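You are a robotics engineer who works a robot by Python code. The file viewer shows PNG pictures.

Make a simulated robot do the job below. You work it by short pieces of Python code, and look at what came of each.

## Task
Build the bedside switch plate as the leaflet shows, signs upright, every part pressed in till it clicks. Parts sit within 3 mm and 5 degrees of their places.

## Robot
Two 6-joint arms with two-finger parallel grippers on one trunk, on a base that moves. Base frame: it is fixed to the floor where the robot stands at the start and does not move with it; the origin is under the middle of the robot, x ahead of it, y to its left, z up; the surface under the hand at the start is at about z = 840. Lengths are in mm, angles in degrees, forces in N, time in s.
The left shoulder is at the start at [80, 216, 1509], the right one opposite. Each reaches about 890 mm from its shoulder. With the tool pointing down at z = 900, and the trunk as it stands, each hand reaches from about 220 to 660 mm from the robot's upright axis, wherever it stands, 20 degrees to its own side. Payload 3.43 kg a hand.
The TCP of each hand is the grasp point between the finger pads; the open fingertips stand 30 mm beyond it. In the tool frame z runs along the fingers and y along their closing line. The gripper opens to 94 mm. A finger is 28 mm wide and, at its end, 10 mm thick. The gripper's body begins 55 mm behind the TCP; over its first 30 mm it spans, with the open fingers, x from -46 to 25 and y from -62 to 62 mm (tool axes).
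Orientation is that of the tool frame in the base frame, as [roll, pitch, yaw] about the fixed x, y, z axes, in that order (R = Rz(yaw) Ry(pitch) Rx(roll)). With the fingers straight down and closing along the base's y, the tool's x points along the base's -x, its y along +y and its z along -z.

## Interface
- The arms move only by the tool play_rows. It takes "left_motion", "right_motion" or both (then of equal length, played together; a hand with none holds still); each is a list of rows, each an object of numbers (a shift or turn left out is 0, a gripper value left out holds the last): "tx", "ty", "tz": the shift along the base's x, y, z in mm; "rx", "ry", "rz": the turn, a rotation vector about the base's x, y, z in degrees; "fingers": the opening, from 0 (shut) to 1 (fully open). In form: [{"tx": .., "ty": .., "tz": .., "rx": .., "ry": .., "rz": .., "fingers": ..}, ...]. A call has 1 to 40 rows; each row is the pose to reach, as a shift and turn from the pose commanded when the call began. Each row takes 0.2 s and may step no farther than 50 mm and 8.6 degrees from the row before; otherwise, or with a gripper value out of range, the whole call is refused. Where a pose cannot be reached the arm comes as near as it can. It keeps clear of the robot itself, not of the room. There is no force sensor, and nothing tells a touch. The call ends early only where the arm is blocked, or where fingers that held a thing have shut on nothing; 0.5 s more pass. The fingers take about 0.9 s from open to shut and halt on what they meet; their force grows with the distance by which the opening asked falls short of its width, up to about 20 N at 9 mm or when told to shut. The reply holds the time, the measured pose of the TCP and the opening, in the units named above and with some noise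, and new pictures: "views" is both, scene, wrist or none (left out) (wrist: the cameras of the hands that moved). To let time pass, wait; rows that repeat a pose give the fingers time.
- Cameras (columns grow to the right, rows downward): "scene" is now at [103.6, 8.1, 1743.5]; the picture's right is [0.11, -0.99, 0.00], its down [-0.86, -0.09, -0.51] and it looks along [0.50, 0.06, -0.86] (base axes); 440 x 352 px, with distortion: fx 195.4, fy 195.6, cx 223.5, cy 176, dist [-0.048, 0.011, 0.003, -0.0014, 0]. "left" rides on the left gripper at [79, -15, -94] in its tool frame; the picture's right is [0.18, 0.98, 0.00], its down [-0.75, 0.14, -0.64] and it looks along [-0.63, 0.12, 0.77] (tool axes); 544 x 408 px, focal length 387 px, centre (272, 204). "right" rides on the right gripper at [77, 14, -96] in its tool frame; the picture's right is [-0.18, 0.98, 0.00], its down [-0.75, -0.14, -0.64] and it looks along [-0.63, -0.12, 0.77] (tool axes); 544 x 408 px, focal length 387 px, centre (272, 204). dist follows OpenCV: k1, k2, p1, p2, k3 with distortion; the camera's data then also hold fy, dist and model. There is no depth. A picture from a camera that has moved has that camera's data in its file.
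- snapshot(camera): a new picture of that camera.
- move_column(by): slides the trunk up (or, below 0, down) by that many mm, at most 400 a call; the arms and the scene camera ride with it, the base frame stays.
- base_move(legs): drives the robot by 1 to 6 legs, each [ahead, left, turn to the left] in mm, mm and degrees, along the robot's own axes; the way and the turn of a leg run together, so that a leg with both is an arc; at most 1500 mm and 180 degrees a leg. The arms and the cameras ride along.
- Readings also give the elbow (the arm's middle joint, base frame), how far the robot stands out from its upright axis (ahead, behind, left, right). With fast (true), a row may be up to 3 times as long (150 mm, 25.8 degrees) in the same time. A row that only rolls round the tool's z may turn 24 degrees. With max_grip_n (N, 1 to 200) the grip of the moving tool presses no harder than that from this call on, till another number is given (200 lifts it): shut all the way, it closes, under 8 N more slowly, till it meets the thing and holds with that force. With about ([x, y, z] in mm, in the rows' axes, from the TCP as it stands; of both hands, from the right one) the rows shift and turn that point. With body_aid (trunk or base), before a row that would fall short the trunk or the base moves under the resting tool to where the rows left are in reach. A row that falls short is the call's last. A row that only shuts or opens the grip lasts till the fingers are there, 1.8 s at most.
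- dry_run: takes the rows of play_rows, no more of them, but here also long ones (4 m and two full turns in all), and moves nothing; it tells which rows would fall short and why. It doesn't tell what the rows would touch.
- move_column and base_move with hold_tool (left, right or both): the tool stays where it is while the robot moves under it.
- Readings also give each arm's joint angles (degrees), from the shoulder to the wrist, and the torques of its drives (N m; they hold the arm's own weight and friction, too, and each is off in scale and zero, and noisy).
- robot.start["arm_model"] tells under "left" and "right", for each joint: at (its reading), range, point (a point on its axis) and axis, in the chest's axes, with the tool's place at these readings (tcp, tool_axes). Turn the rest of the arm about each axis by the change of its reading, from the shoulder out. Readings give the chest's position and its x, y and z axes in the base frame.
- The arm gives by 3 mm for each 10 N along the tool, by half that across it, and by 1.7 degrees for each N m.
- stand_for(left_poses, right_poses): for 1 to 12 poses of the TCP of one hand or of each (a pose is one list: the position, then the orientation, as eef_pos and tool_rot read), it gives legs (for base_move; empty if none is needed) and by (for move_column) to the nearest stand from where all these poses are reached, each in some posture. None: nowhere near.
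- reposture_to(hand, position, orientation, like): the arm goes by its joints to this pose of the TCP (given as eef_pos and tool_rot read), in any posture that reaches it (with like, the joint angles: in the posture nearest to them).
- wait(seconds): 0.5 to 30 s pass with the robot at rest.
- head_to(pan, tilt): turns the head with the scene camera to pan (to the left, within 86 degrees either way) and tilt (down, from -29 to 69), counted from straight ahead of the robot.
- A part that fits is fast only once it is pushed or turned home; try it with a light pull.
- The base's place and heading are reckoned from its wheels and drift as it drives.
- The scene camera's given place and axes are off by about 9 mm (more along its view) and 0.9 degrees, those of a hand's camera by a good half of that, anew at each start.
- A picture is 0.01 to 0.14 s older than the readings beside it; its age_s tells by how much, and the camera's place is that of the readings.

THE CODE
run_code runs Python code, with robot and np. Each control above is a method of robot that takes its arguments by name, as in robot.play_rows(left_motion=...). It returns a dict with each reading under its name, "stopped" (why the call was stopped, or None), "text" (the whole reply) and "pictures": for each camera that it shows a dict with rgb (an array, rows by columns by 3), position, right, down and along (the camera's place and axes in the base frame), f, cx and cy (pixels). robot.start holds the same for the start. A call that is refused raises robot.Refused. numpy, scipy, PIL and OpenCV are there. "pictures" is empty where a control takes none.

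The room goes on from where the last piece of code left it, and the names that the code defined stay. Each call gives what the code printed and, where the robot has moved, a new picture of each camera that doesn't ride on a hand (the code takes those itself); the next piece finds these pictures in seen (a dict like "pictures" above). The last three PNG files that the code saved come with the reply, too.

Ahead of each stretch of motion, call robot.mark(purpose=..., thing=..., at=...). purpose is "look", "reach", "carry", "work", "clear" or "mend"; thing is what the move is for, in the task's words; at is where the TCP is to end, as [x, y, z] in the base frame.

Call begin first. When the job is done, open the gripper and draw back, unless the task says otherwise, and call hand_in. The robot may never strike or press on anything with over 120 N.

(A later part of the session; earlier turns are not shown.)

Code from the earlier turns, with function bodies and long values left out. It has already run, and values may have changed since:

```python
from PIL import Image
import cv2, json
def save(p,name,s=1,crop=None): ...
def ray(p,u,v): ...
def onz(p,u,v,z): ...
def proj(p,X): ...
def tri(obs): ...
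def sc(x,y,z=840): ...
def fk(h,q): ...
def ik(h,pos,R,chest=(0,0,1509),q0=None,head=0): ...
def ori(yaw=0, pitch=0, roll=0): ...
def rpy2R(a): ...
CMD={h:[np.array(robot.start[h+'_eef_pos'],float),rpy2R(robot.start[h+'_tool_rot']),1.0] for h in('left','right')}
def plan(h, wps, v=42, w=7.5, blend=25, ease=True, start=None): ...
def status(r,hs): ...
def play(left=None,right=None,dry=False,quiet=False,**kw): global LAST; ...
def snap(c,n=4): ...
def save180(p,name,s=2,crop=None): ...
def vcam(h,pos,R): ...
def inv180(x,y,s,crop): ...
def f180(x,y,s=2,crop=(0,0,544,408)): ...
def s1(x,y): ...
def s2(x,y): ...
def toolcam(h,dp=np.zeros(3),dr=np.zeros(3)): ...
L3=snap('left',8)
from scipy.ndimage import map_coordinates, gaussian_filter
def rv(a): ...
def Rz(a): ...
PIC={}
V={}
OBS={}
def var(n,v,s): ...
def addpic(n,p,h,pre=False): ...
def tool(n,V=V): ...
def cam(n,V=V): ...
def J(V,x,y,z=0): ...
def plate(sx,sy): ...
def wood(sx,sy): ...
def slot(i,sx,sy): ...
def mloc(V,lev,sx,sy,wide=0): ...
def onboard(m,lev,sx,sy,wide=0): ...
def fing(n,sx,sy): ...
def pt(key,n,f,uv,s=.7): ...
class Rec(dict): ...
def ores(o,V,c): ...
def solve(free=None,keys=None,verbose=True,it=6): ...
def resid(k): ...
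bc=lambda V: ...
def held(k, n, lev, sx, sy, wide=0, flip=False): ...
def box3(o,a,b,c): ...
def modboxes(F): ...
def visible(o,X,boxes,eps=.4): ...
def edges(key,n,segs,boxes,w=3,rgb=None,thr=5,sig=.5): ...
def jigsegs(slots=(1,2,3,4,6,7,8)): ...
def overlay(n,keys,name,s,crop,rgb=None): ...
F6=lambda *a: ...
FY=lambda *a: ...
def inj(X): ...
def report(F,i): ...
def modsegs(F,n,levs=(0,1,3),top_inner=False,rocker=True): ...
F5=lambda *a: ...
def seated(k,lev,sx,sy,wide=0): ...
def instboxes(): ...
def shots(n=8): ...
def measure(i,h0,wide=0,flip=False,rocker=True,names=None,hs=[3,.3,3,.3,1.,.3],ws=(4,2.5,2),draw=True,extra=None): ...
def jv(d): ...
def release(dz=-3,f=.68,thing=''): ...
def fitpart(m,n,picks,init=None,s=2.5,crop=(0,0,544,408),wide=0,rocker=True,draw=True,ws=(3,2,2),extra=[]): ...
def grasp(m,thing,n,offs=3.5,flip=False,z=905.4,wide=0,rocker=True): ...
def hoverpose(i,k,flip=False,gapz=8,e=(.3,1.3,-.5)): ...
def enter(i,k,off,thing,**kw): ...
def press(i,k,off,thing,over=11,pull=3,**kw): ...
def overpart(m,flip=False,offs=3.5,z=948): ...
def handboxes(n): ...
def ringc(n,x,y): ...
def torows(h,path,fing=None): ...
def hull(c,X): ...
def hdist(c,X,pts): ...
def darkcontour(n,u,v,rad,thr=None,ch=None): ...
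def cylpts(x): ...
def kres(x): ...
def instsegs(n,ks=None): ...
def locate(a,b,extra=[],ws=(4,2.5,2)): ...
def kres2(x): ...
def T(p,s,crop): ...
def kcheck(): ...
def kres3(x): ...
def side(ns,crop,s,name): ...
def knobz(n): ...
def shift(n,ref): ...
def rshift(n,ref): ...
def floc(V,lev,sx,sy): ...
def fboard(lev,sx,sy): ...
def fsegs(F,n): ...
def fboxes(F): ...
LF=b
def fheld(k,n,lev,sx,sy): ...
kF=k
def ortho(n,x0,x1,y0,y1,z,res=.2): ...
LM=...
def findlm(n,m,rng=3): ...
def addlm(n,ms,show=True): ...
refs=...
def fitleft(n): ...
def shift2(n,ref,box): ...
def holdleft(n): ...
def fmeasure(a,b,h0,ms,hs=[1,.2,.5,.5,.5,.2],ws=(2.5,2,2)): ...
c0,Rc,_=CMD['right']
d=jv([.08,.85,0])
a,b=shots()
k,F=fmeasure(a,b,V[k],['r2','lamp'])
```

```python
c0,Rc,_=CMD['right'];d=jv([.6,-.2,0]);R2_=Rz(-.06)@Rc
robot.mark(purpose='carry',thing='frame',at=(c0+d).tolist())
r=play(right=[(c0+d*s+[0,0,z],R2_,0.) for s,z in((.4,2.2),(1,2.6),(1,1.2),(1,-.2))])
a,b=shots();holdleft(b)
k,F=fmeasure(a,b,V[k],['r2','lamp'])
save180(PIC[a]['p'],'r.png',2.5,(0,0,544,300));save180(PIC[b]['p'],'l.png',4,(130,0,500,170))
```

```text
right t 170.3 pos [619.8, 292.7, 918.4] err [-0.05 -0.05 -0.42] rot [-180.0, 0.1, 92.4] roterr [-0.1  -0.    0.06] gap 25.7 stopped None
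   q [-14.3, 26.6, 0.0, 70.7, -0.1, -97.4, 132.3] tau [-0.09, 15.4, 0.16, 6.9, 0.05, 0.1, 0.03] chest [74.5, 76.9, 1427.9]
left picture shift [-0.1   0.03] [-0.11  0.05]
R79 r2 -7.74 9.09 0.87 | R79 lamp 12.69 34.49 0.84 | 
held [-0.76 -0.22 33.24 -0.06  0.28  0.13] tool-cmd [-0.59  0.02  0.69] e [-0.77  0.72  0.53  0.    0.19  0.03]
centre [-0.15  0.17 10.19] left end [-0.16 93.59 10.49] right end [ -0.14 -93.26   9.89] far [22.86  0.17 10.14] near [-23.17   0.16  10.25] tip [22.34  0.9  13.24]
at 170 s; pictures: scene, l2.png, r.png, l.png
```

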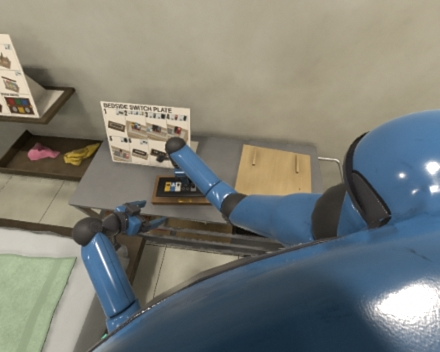

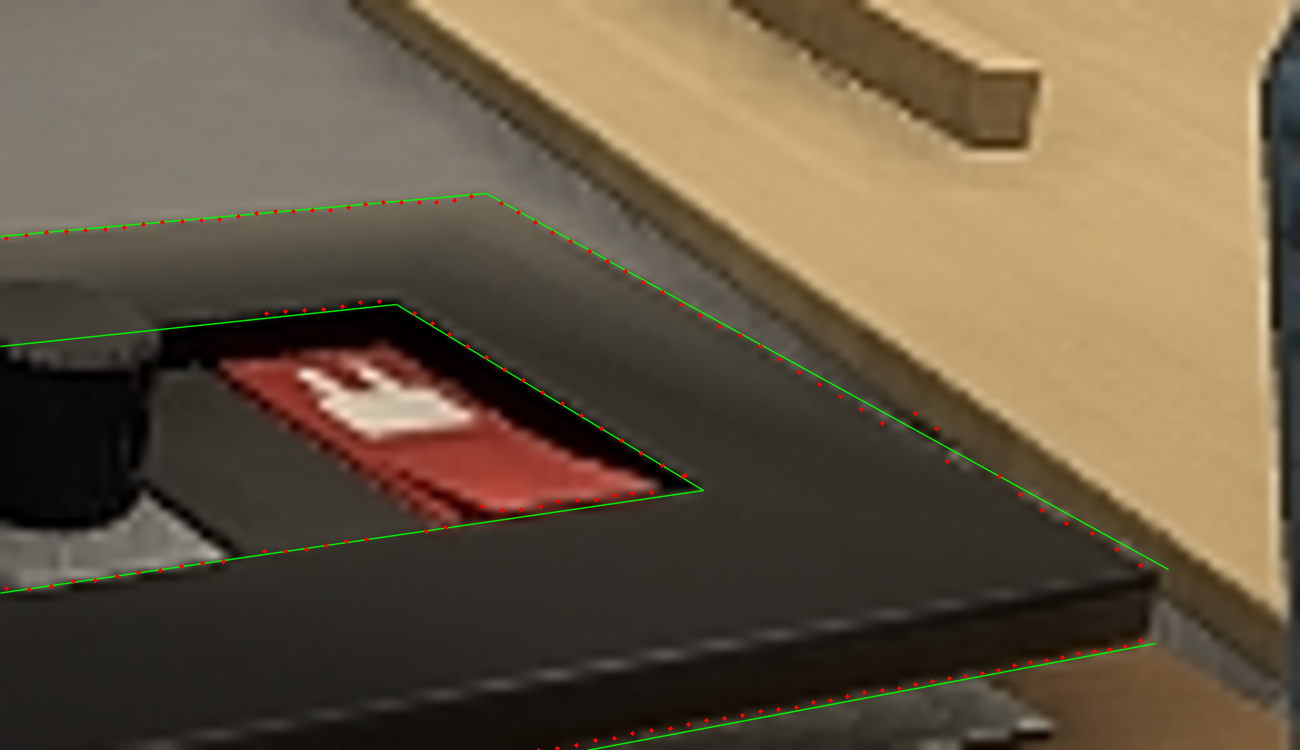

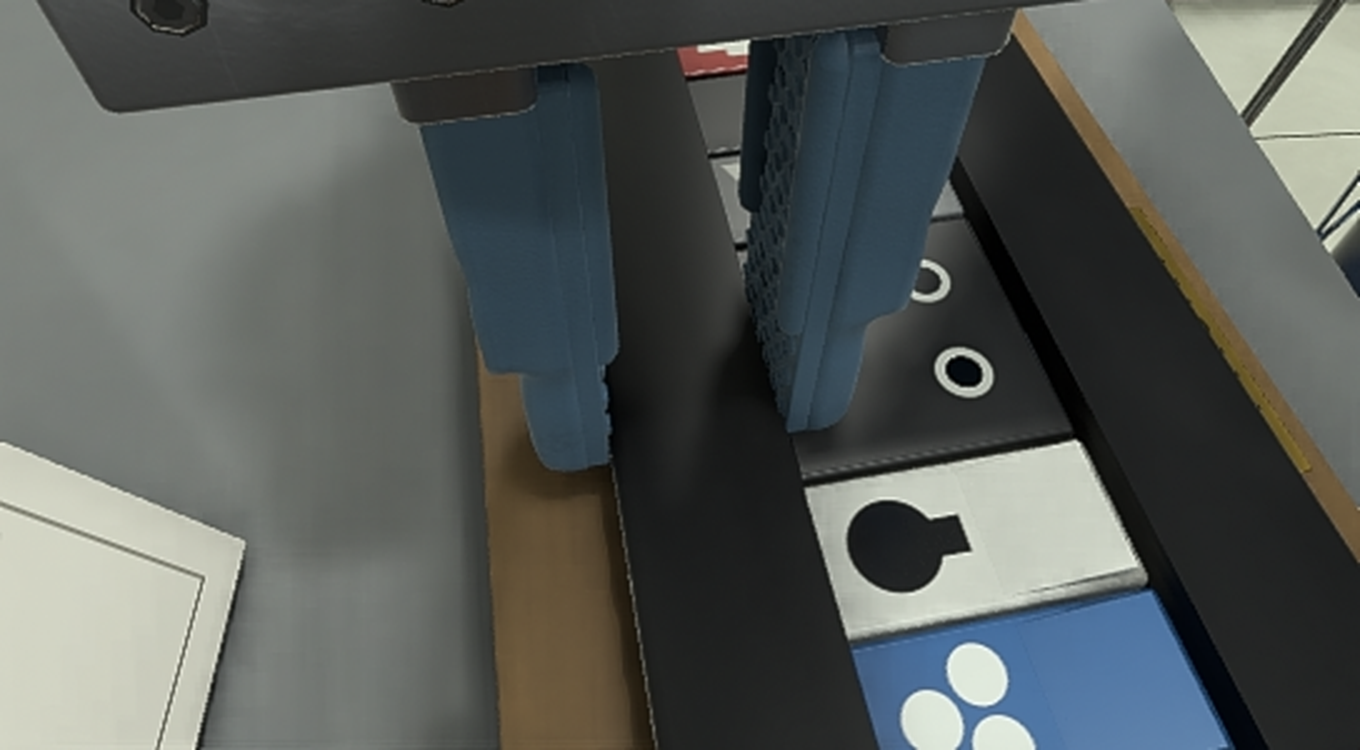

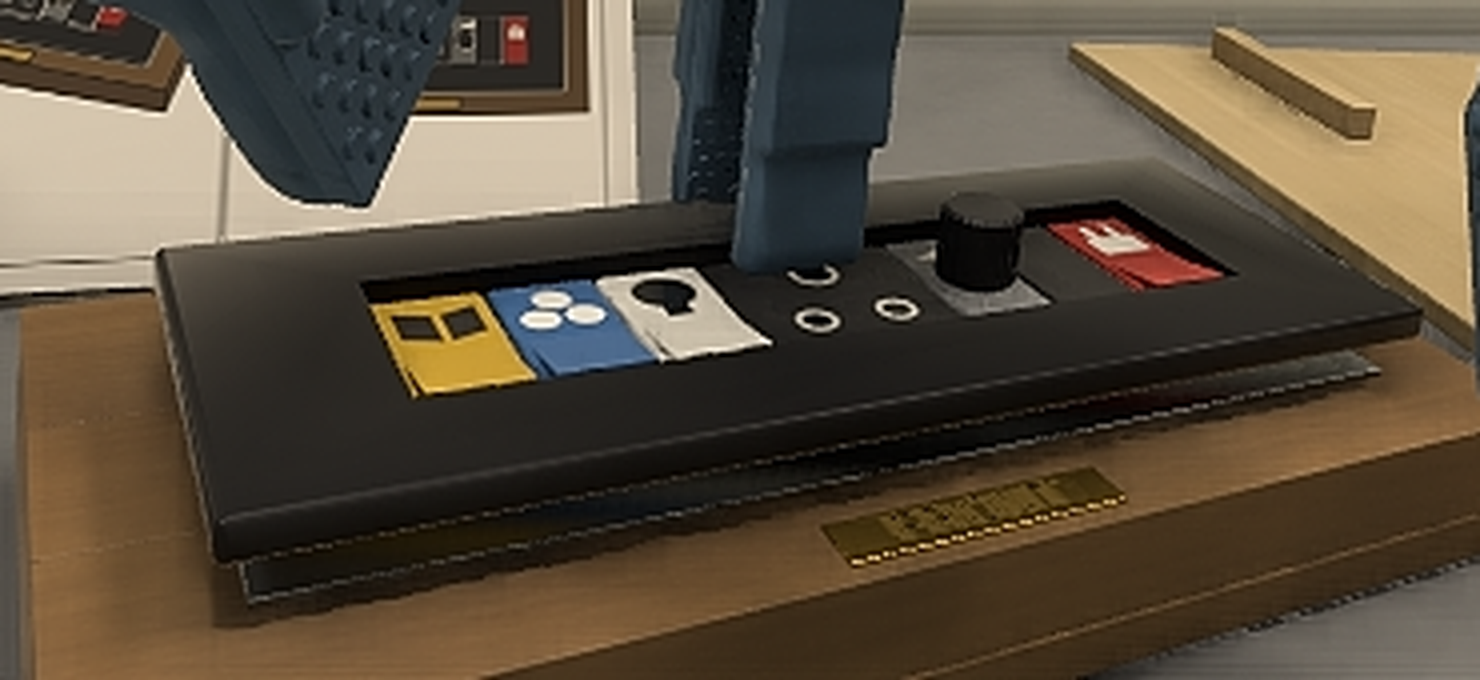

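```python
c0,Rc,_=CMD['right']
robot.mark(purpose='clear',thing='frame',at=c0.tolist())
r=play(right=[(c0,Rc,.34)])
def fseat(k,lev,sx,sy):
    def f(V):
        q=V[k];return J(V,*(q[:3]+rv(q[3:])@floc(V,lev,sx,sy)))
    return f
def fmeas2(a,b,ms,h0=[0,0,0,0,0,0],ws=(5,3,2,2)):
    k='f'+a;var(k,h0,[1,1,5,3,2,.5]);F=lambda *x:fseat(k,*x);addlm(a,ms)
    kb=[box3(J(V,-11,-46,0),J(V,11,-46,0),J(V,-11,-24,0),J(V,-11,-46,33))]
    for w in ws:
        bx=handboxes(a)+fboxes(F)+instboxes()+kb
        edges('ej'+a,a,jigsegs(())[4:],bx,min(w,3));edges('eh'+a,a,fsegs(F,a)[:4],bx,w*1.5,thr=10)
        edges('eh'+b,b,fsegs(F,b)[:4],bx+handboxes(b),w,thr=10);edges('ej'+b,b,jigsegs(())[4:],bx+handboxes(b),3)
        solve(free=[k,'e'+a,'e'+b],keys=['ej'+a,'eh'+a,'eh'+b,'ej'+b,'lm'+a],verbose=0)
    print('frame',V[k],'tool-cmd',tool(a)[0]-PIC[a]['p']['cmd'][0],'tips',inj(fing(a,0,-1)(V)),inj(fing(a,0,1)(V)))
    overlay(a,['ej'+a,'eh'+a],'r.png',2.5,(0,0,544,300));overlay(b,['eh'+b,'ej'+b],'l2.png',4,(130,0,500,170));save180(PIC[b]['p'],'l.png',4,(130,0,500,170))
    return k
a,b=shots();k=fmeas2(a,b,['r2','lamp']);aD,bD,kD=a,b,k
```

```text
right t 171.3 pos [620.2, 292.9, 918.7] err [ 0.35  0.15 -0.12] rot [-180.0, 0.1, 92.4] roterr [-0.1  -0.    0.06] gap 31.6 stopped None
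   q [-14.3, 26.6, 0.0, 70.6, -0.1, -97.4, 132.3] tau [-0.3, 15.92, -0.16, 6.56, 0.06, 0.03, 0.04] chest [74.3, 76.9, 1428.0]
R80 r2 -7.84 9.09 0.87 | R80 lamp 12.59 34.49 0.84 | 
frame [-0.71 -0.8   0.71 -0.48 -0.97 -0.37] tool-cmd [-0.53 -0.03  0.48] tips [19.56  0.75 12.99] [52.75  0.8  12.98]
at 171 s; pictures: scene, r.png, l2.png, l.png
```

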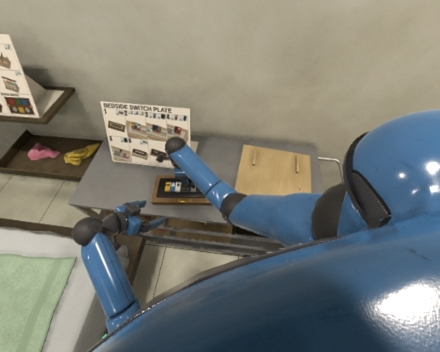

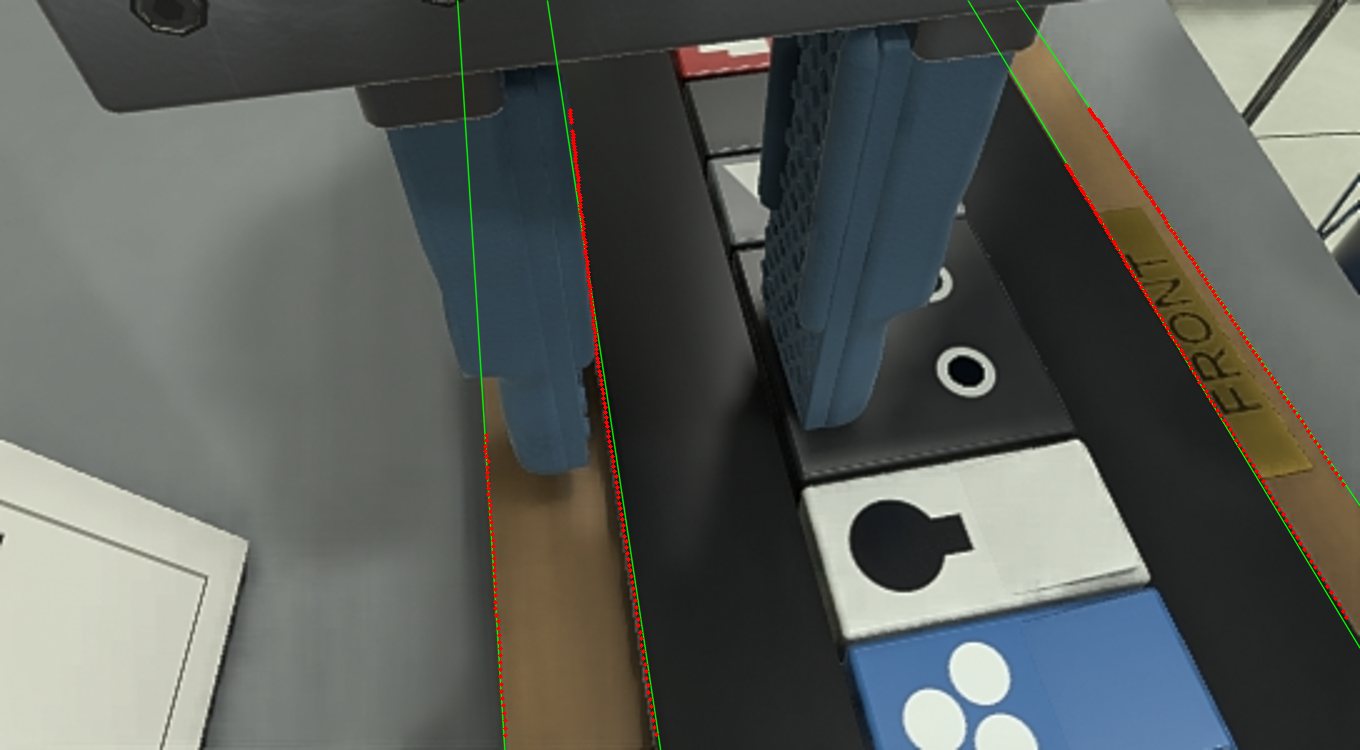

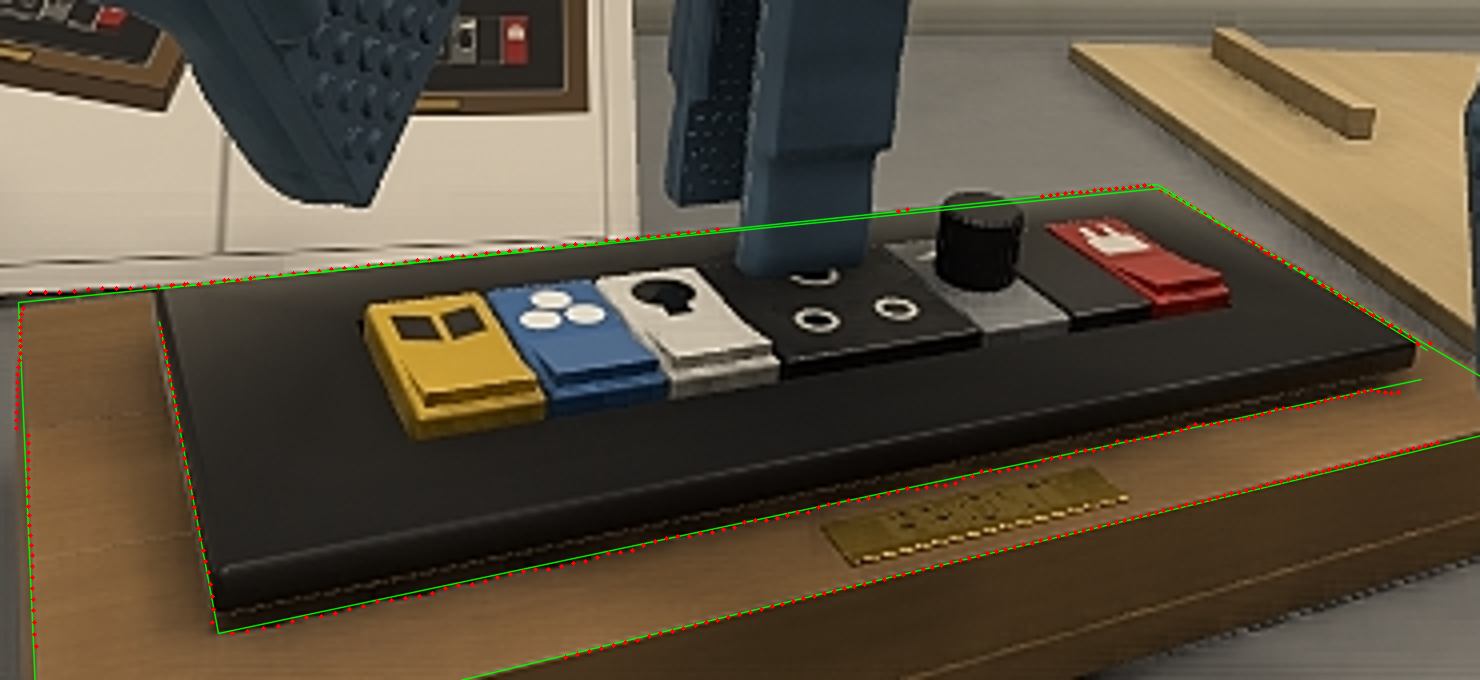

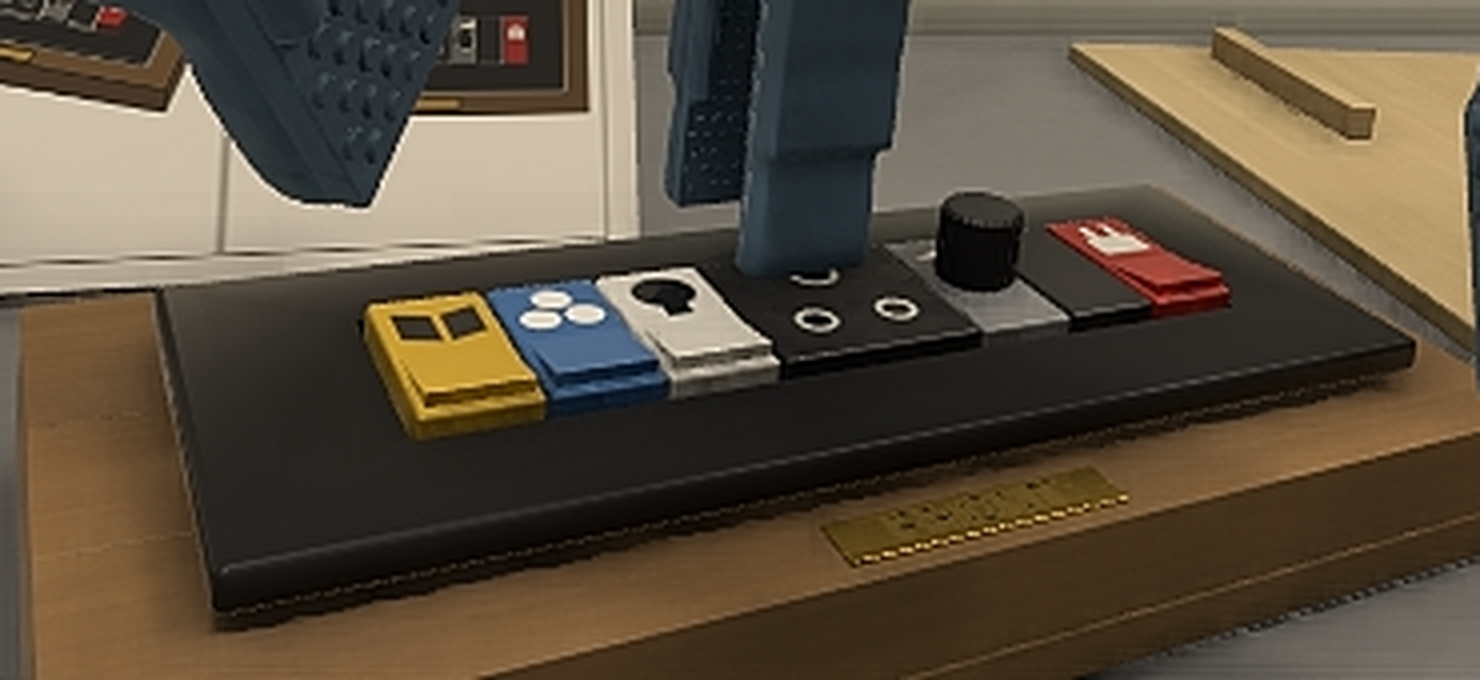

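```python
c0,Rc,_=CMD['right'];e=np.array([-.4,0,.6])
ctr=lambda z:J(V,0,1,z+30.2)-e
robot.mark(purpose='work',thing='frame',at=ctr(7.8).tolist())
path=plan('right',[(c0+[0,0,9],Rc,.40),(ctr(22),Rc,.64),(ctr(13),Rc,.64)],v=14,blend=6)
path+=[(ctr(z),Rc,.64) for z in(10,6,2,-2,-6)]
r=play(right=path)
a,b=shots();k=fmeas2(a,b,['r2','lamp','d2'])
side([bD,b],(380,0,470,100),8,'l2.png')
```

```text
right t 173.8 pos [582.8, 289.8, 914.3] err [-0.8  -1.53 14.54] rot [-180.0, 0.0, 92.4] roterr [-0.    0.    0.06] gap 60.3 stopped None
   q [-17.0, 22.3, 0.0, 76.1, 0.1, -98.5, 135.0] tau [-1.65, 2.99, -0.03, -2.09, 0.55, 1.42, 0.01] chest [71.6, 73.7, 1428.0]
R81 r2 -8.74 8.79 0.45 | R81 lamp 11.69 34.29 0.83 | R81 d2 6.42 52.04 0.72 | 
frame [-0.23 -1.01  0.51 -0.38 -0.92  0.1 ] tool-cmd [-0.56 -0.95 14.53] tips [-31.12  -0.01   7.96] [30.77  0.05  8.  ]
at 174 s; pictures: scene, r.png, l.png, l2.png
```

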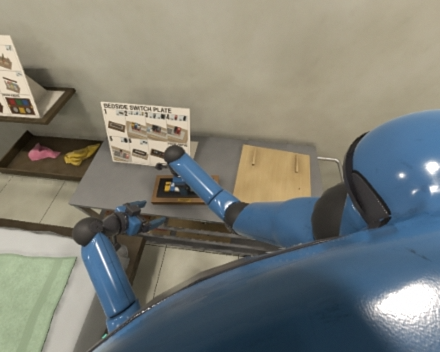

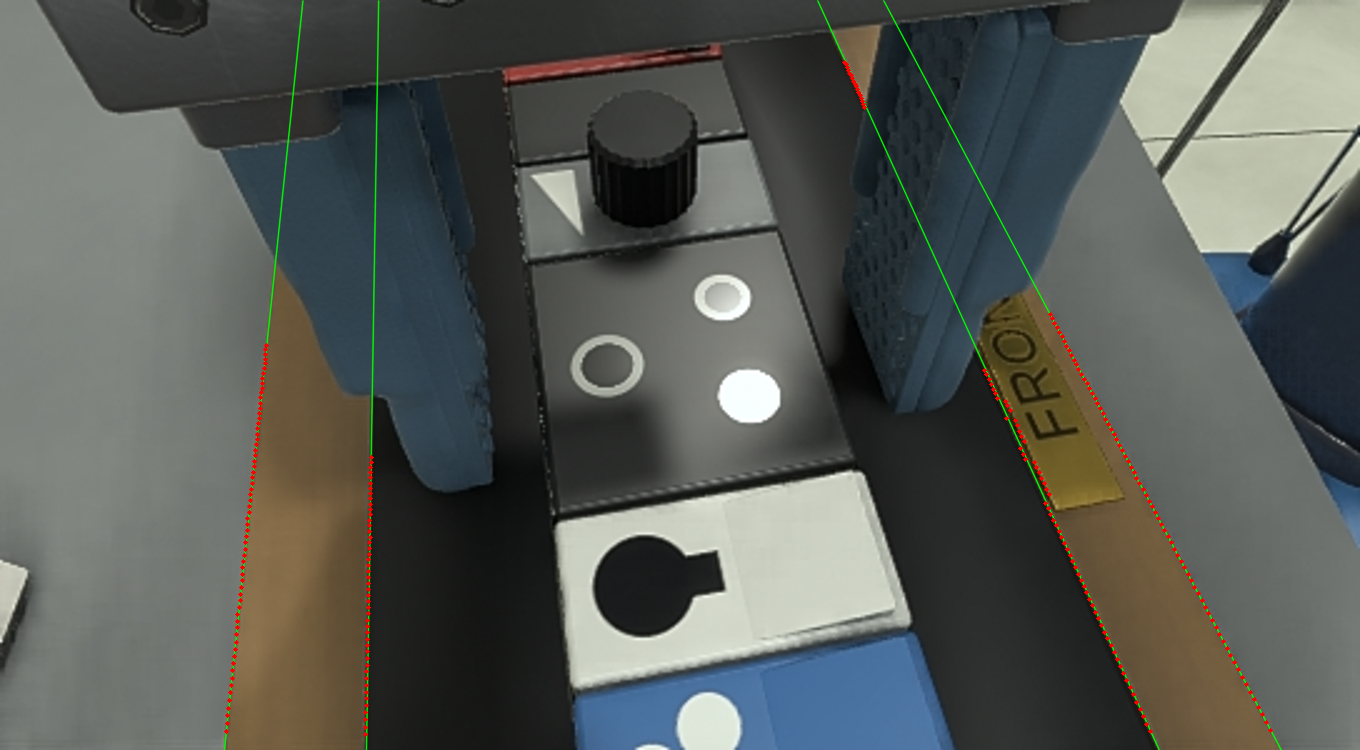

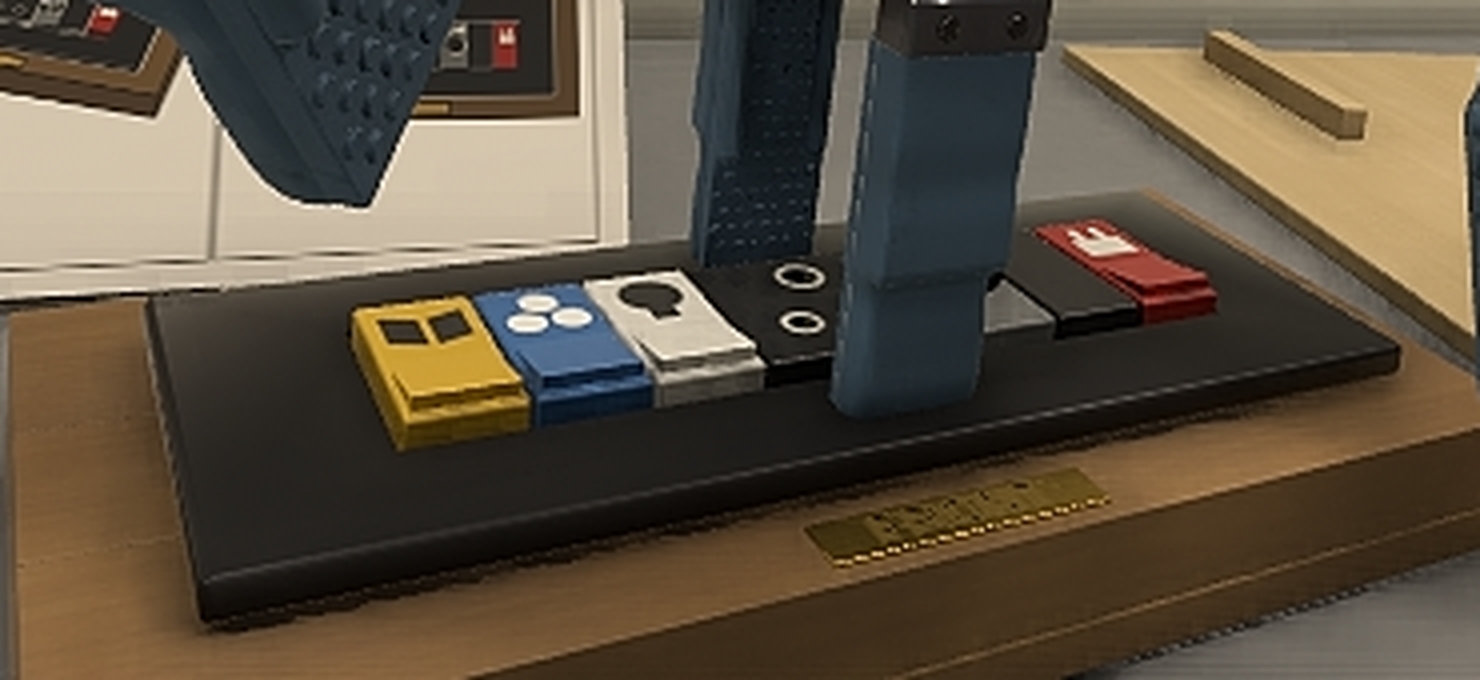

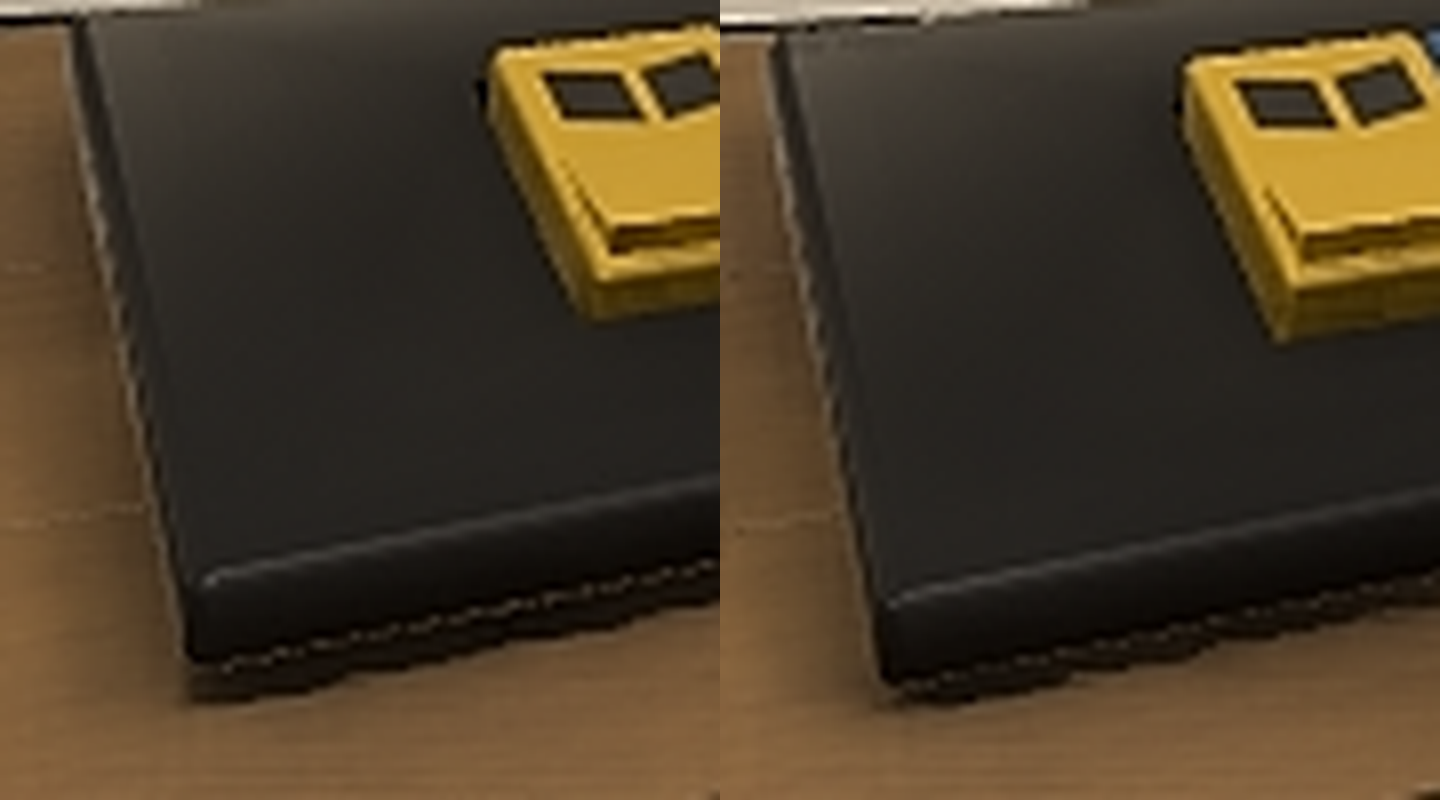

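```python
aP,bP=a,b
robot.mark(purpose='clear',thing='frame',at=ctr(20).tolist())
r=play(right=[(ctr(z),Rc,.64) for z in(1,9,16,20)])
a,b=shots(16);k=fmeas2(a,b,['lamp','d1','d2','d3'])
def tile(ns,crop,s): return np.hstack([np.array(Image.fromarray(PIC[n]['p']['rgb']).crop(crop).rotate(180).resize(((crop[2]-crop[0])*s,(crop[3]-crop[1])*s),Image.LANCZOS)) for n in ns])
Image.fromarray(np.vstack([tile([bD,bP,b],(385,5,465,75),6),tile([bD,bP,b],(140,65,220,125),6)])).save('l2.png')
for n in (bP,b):
    print(n,'left corner',shift2(n,bD,(20,40,425,452)),'yellow sign',shift2(n,bD,(82,93,376,404)),'right corner',shift2(n,bD,(79,92,142,165)),'red sign',shift2(n,bD,(104,115,210,232)),'knob',shift2(n,bD,(108,124,242,268)) if n==b else '')
```

```text
right t 175.1 pos [583.6, 292.8, 927.3] err [0.   1.47 1.54] rot [179.9, 0.0, 92.4] roterr [ 0.   -0.1   0.06] gap 60.3 stopped None
   q [-17.2, 21.9, 0.0, 79.4, -0.1, -101.3, 135.2] tau [-0.19, 14.76, 0.26, 6.24, 0.08, -0.09, -0.02] chest [75.6, 75.9, 1428.1]
R82 lamp 12.49 35.69 0.84 | R82 d1 13.33 59.02 inf | R82 d2 6.82 51.84 0.53 | R82 d3 8.76 63.1 inf | 
frame [ 0.1  -1.02  0.65 -0.14  0.45 -0.04] tool-cmd [-0.51 -0.59  1.28] tips [-31.02   0.4   20.67] [30.87  0.36 20.8 ]
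L81 left corner [ 3.77 -2.77] yellow sign [ 3.38 -1.03] right corner [ 3.3  -1.14] red sign [ 3.32 -0.47] knob 
L82 left corner [-0.4 -2.4] yellow sign [ 0.07 -0.41] right corner [-0.12 -1.55] red sign [ 0.08 -0.37] knob [2.39 5.19]
at 175 s; pictures: scene, r.png, l.png, l2.png
```

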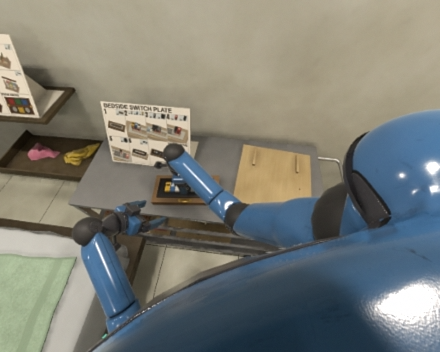

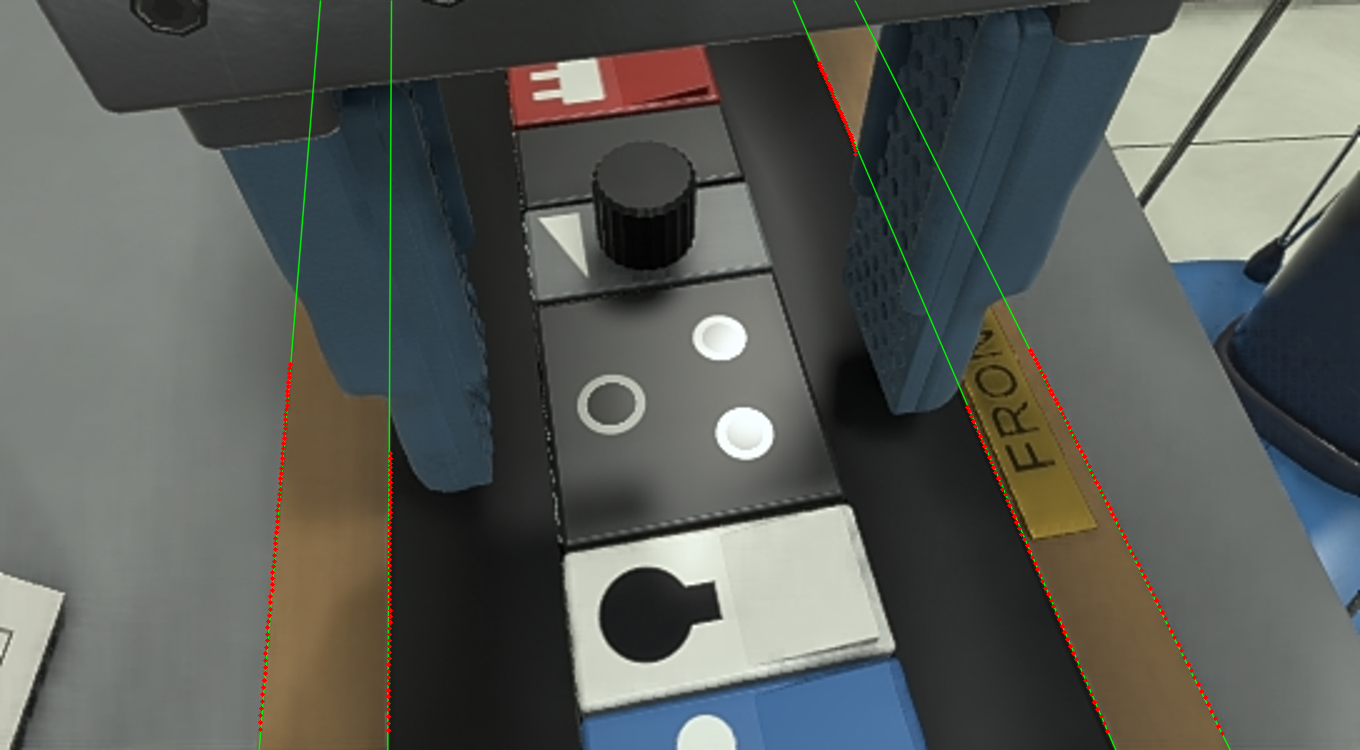

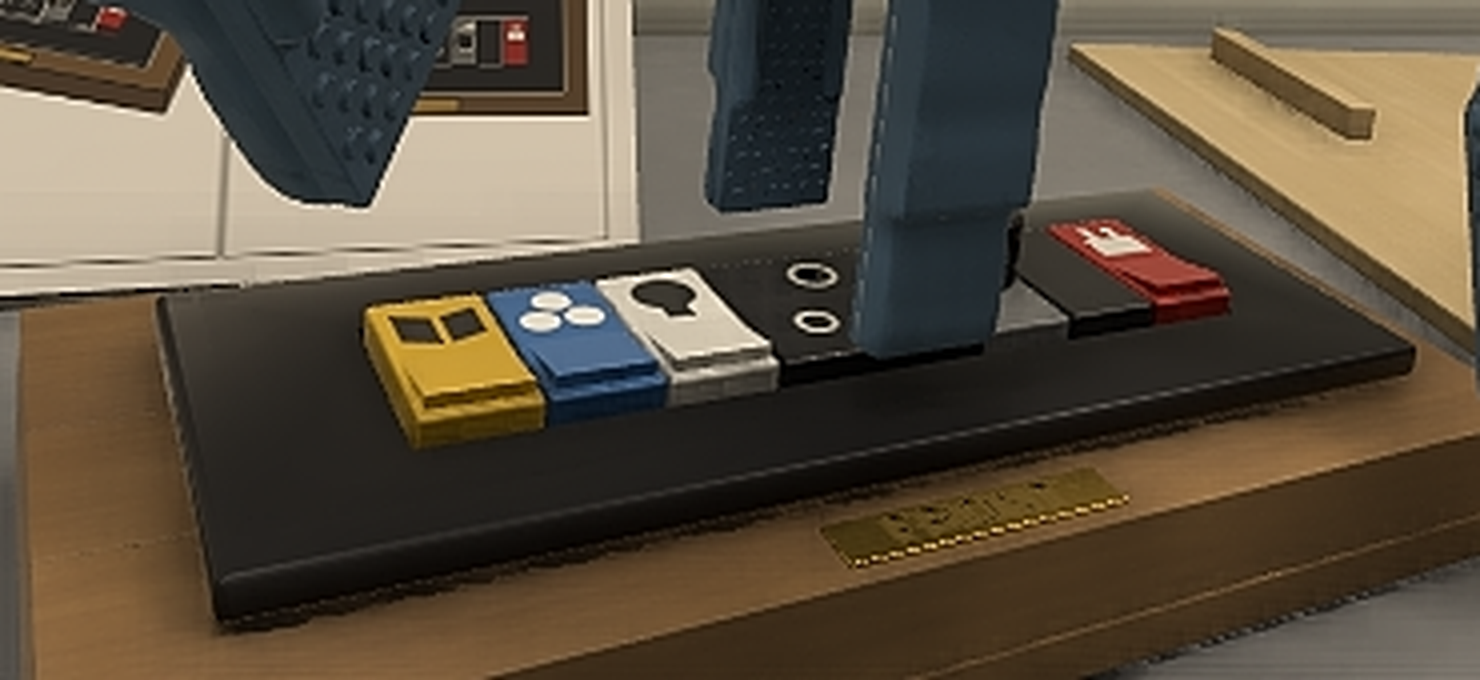

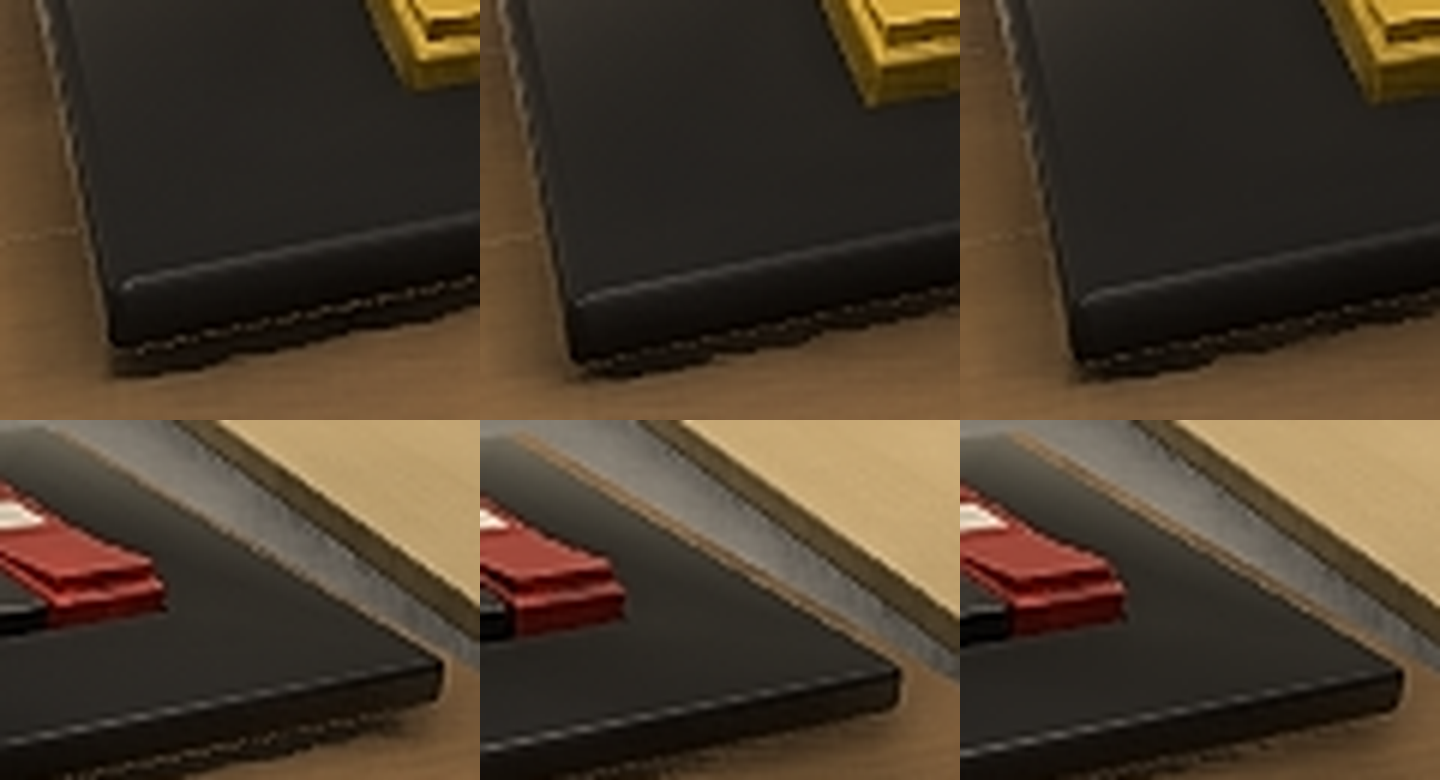

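```python
c0,Rc,_=CMD['right'];end=np.array([600,30,960.])
path=plan('right',[(c0+[0,0,42],Rc,.8),(end,Rc,1.)],blend=16)
r=play(right=path,dry=True);assert 'every row is in reach' in r['text']
robot.mark(purpose='clear',thing='switch plate',at=end.tolist())
r=play(right=path)
a,b=shots(16);SE=snap('scene',8)
save180(PIC[b]['p'],'l.png',4,(130,0,500,170));save(SE,'s.png',5,(80,90,340,240))
print('knob top',shift2(b,LF,(117,125,246,264)),'ring',shift2(b,LF,(85,95,288,304)),'frame corners',shift2(b,bD,(20,40,425,452)),shift2(b,bD,(79,92,142,165)),'yellow',shift2(b,bD,(82,93,376,404)),'base',shift2(b,'L4',(70,110,470,520)))
fin,_,_=ortho(b,-72,72,-152,152,13,.25)
lf=np.array(Image.fromarray(L3['rgb']).crop((355,68,447,118)).rotate(180).resize((fin.shape[1],660),Image.BICUBIC))
Image.fromarray(np.vstack([fin,lf])).save('c.png')
```

```text
9 rows every row is in reach
right t 177.3 pos [600.0, 31.0, 960.4] err [0.  1.  0.4] rot [-180.0, 0.1, 92.5] roterr [-0.1  -0.    0.16] gap 93.7 stopped None
   q [14.3, 3.0, 0.0, 111.3, -0.1, -114.3, 103.5] tau [-0.66, 8.12, -0.05, 6.59, 0.0, 0.04, 0.08] chest [75.5, 75.8, 1428.2]
knob top [-0.05 -0.16] ring [ 0.06 -0.11] frame corners [-0.32 -1.84] [-0.06 -0.99] yellow [ 0.14 -0.06] base [0.38 0.71]
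at 177 s; pictures: scene, l.png, s.png, c.png
```

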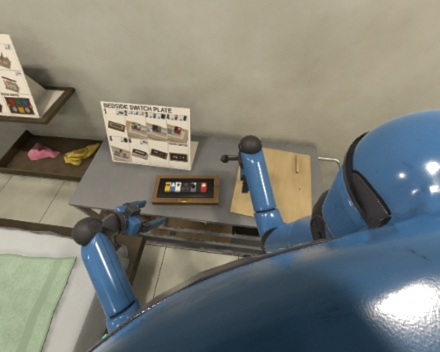

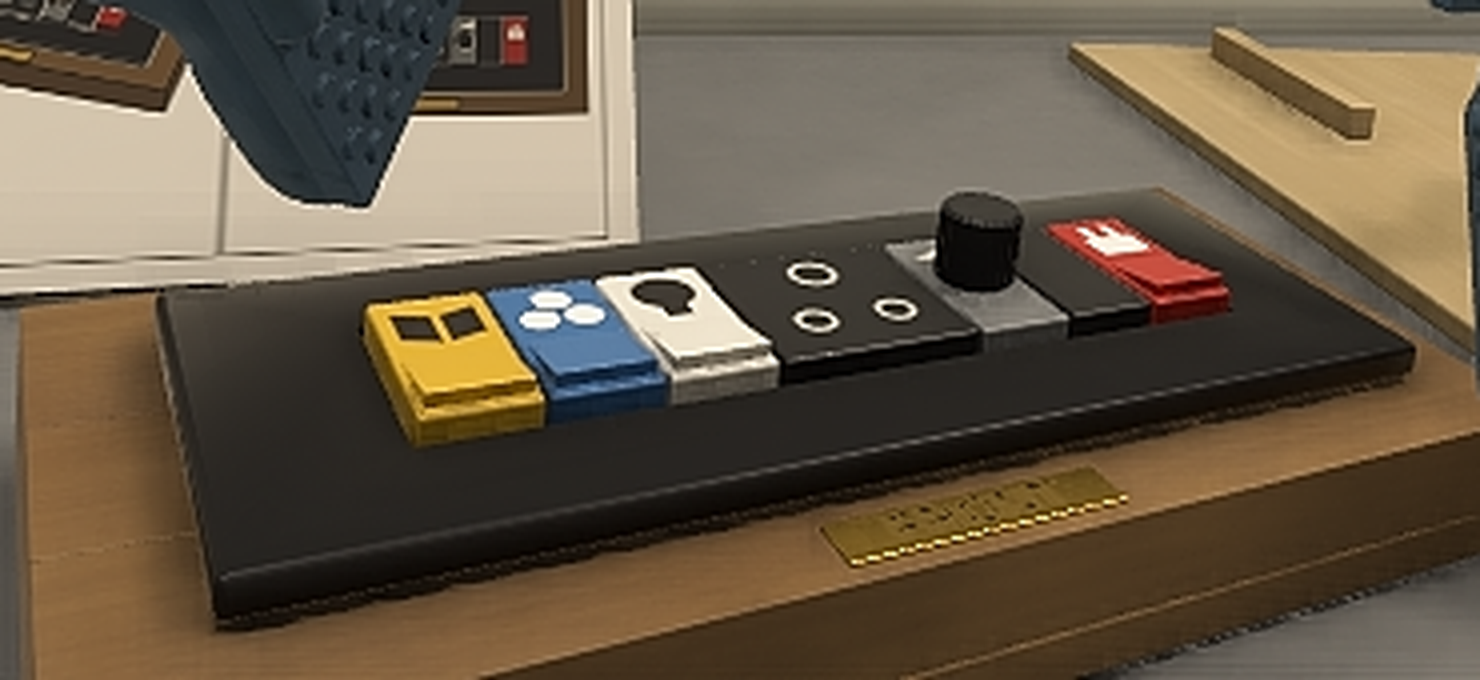

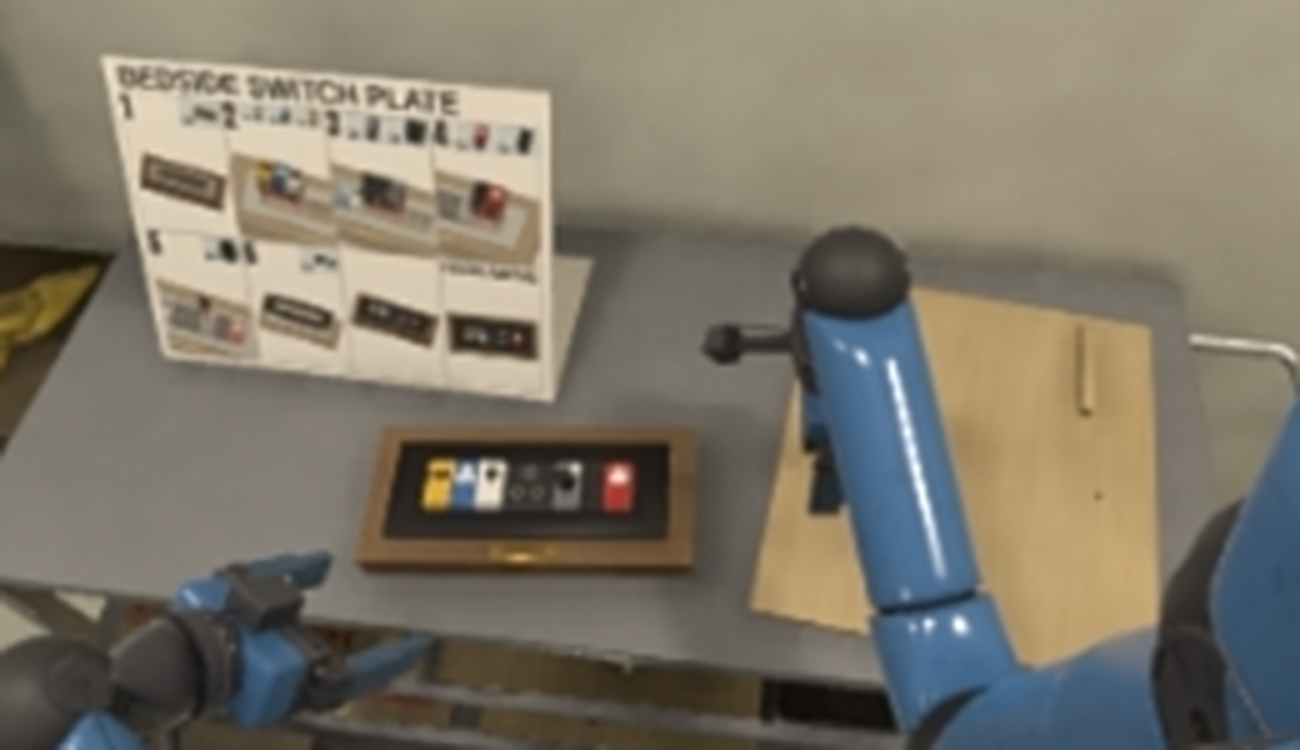

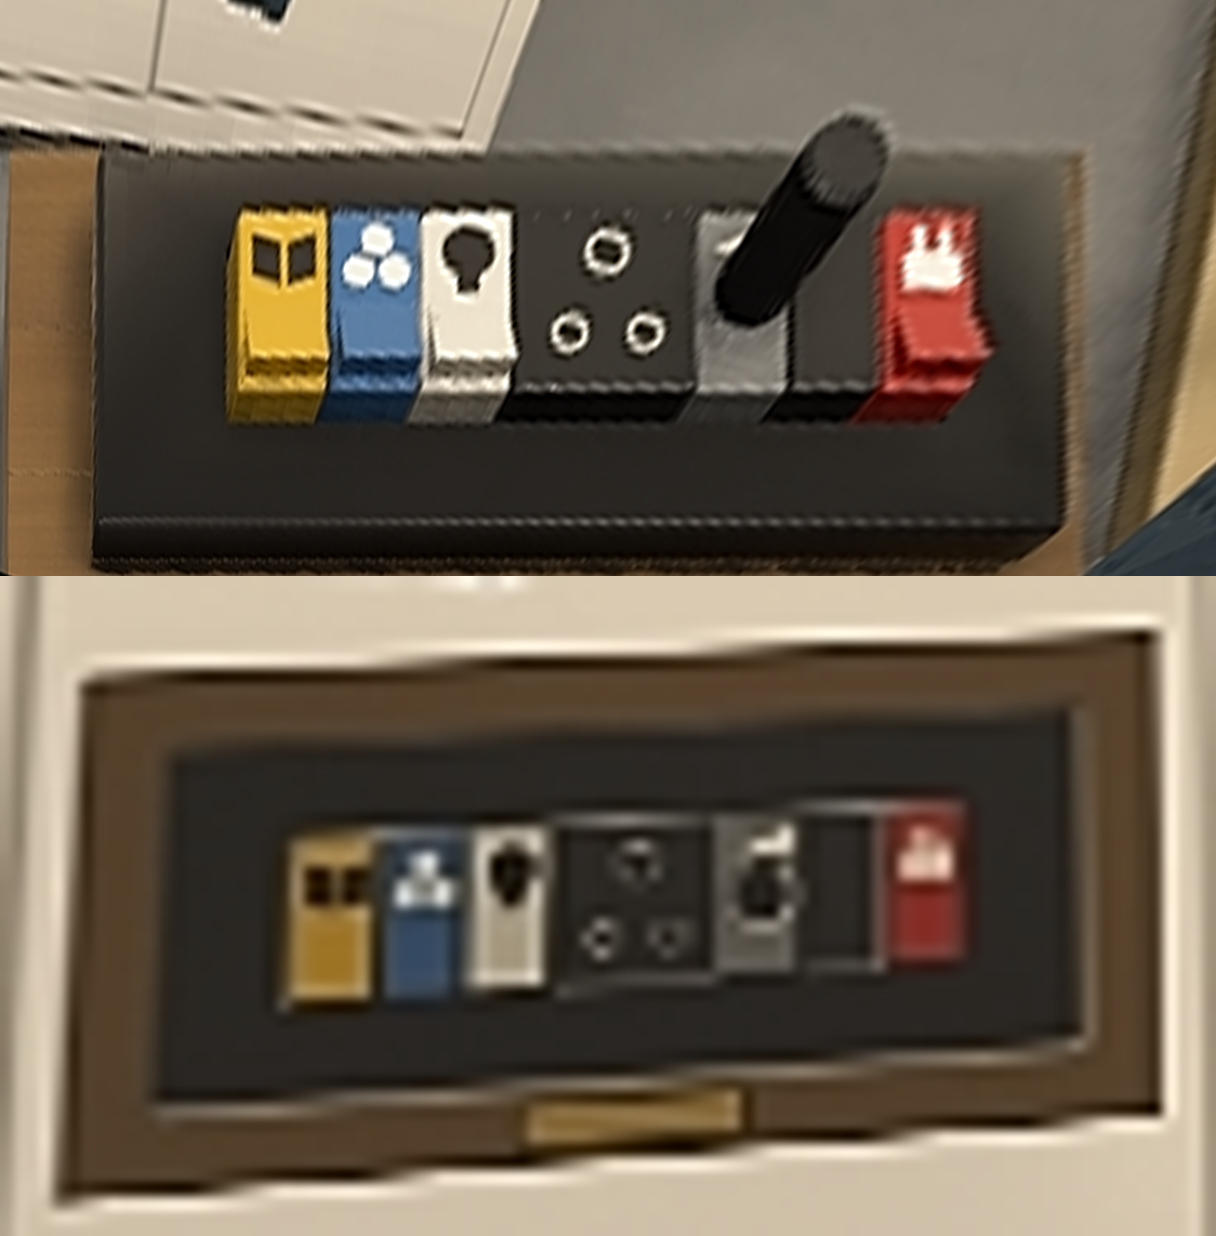

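Request:
hand_in()

```text
Handed in.
```

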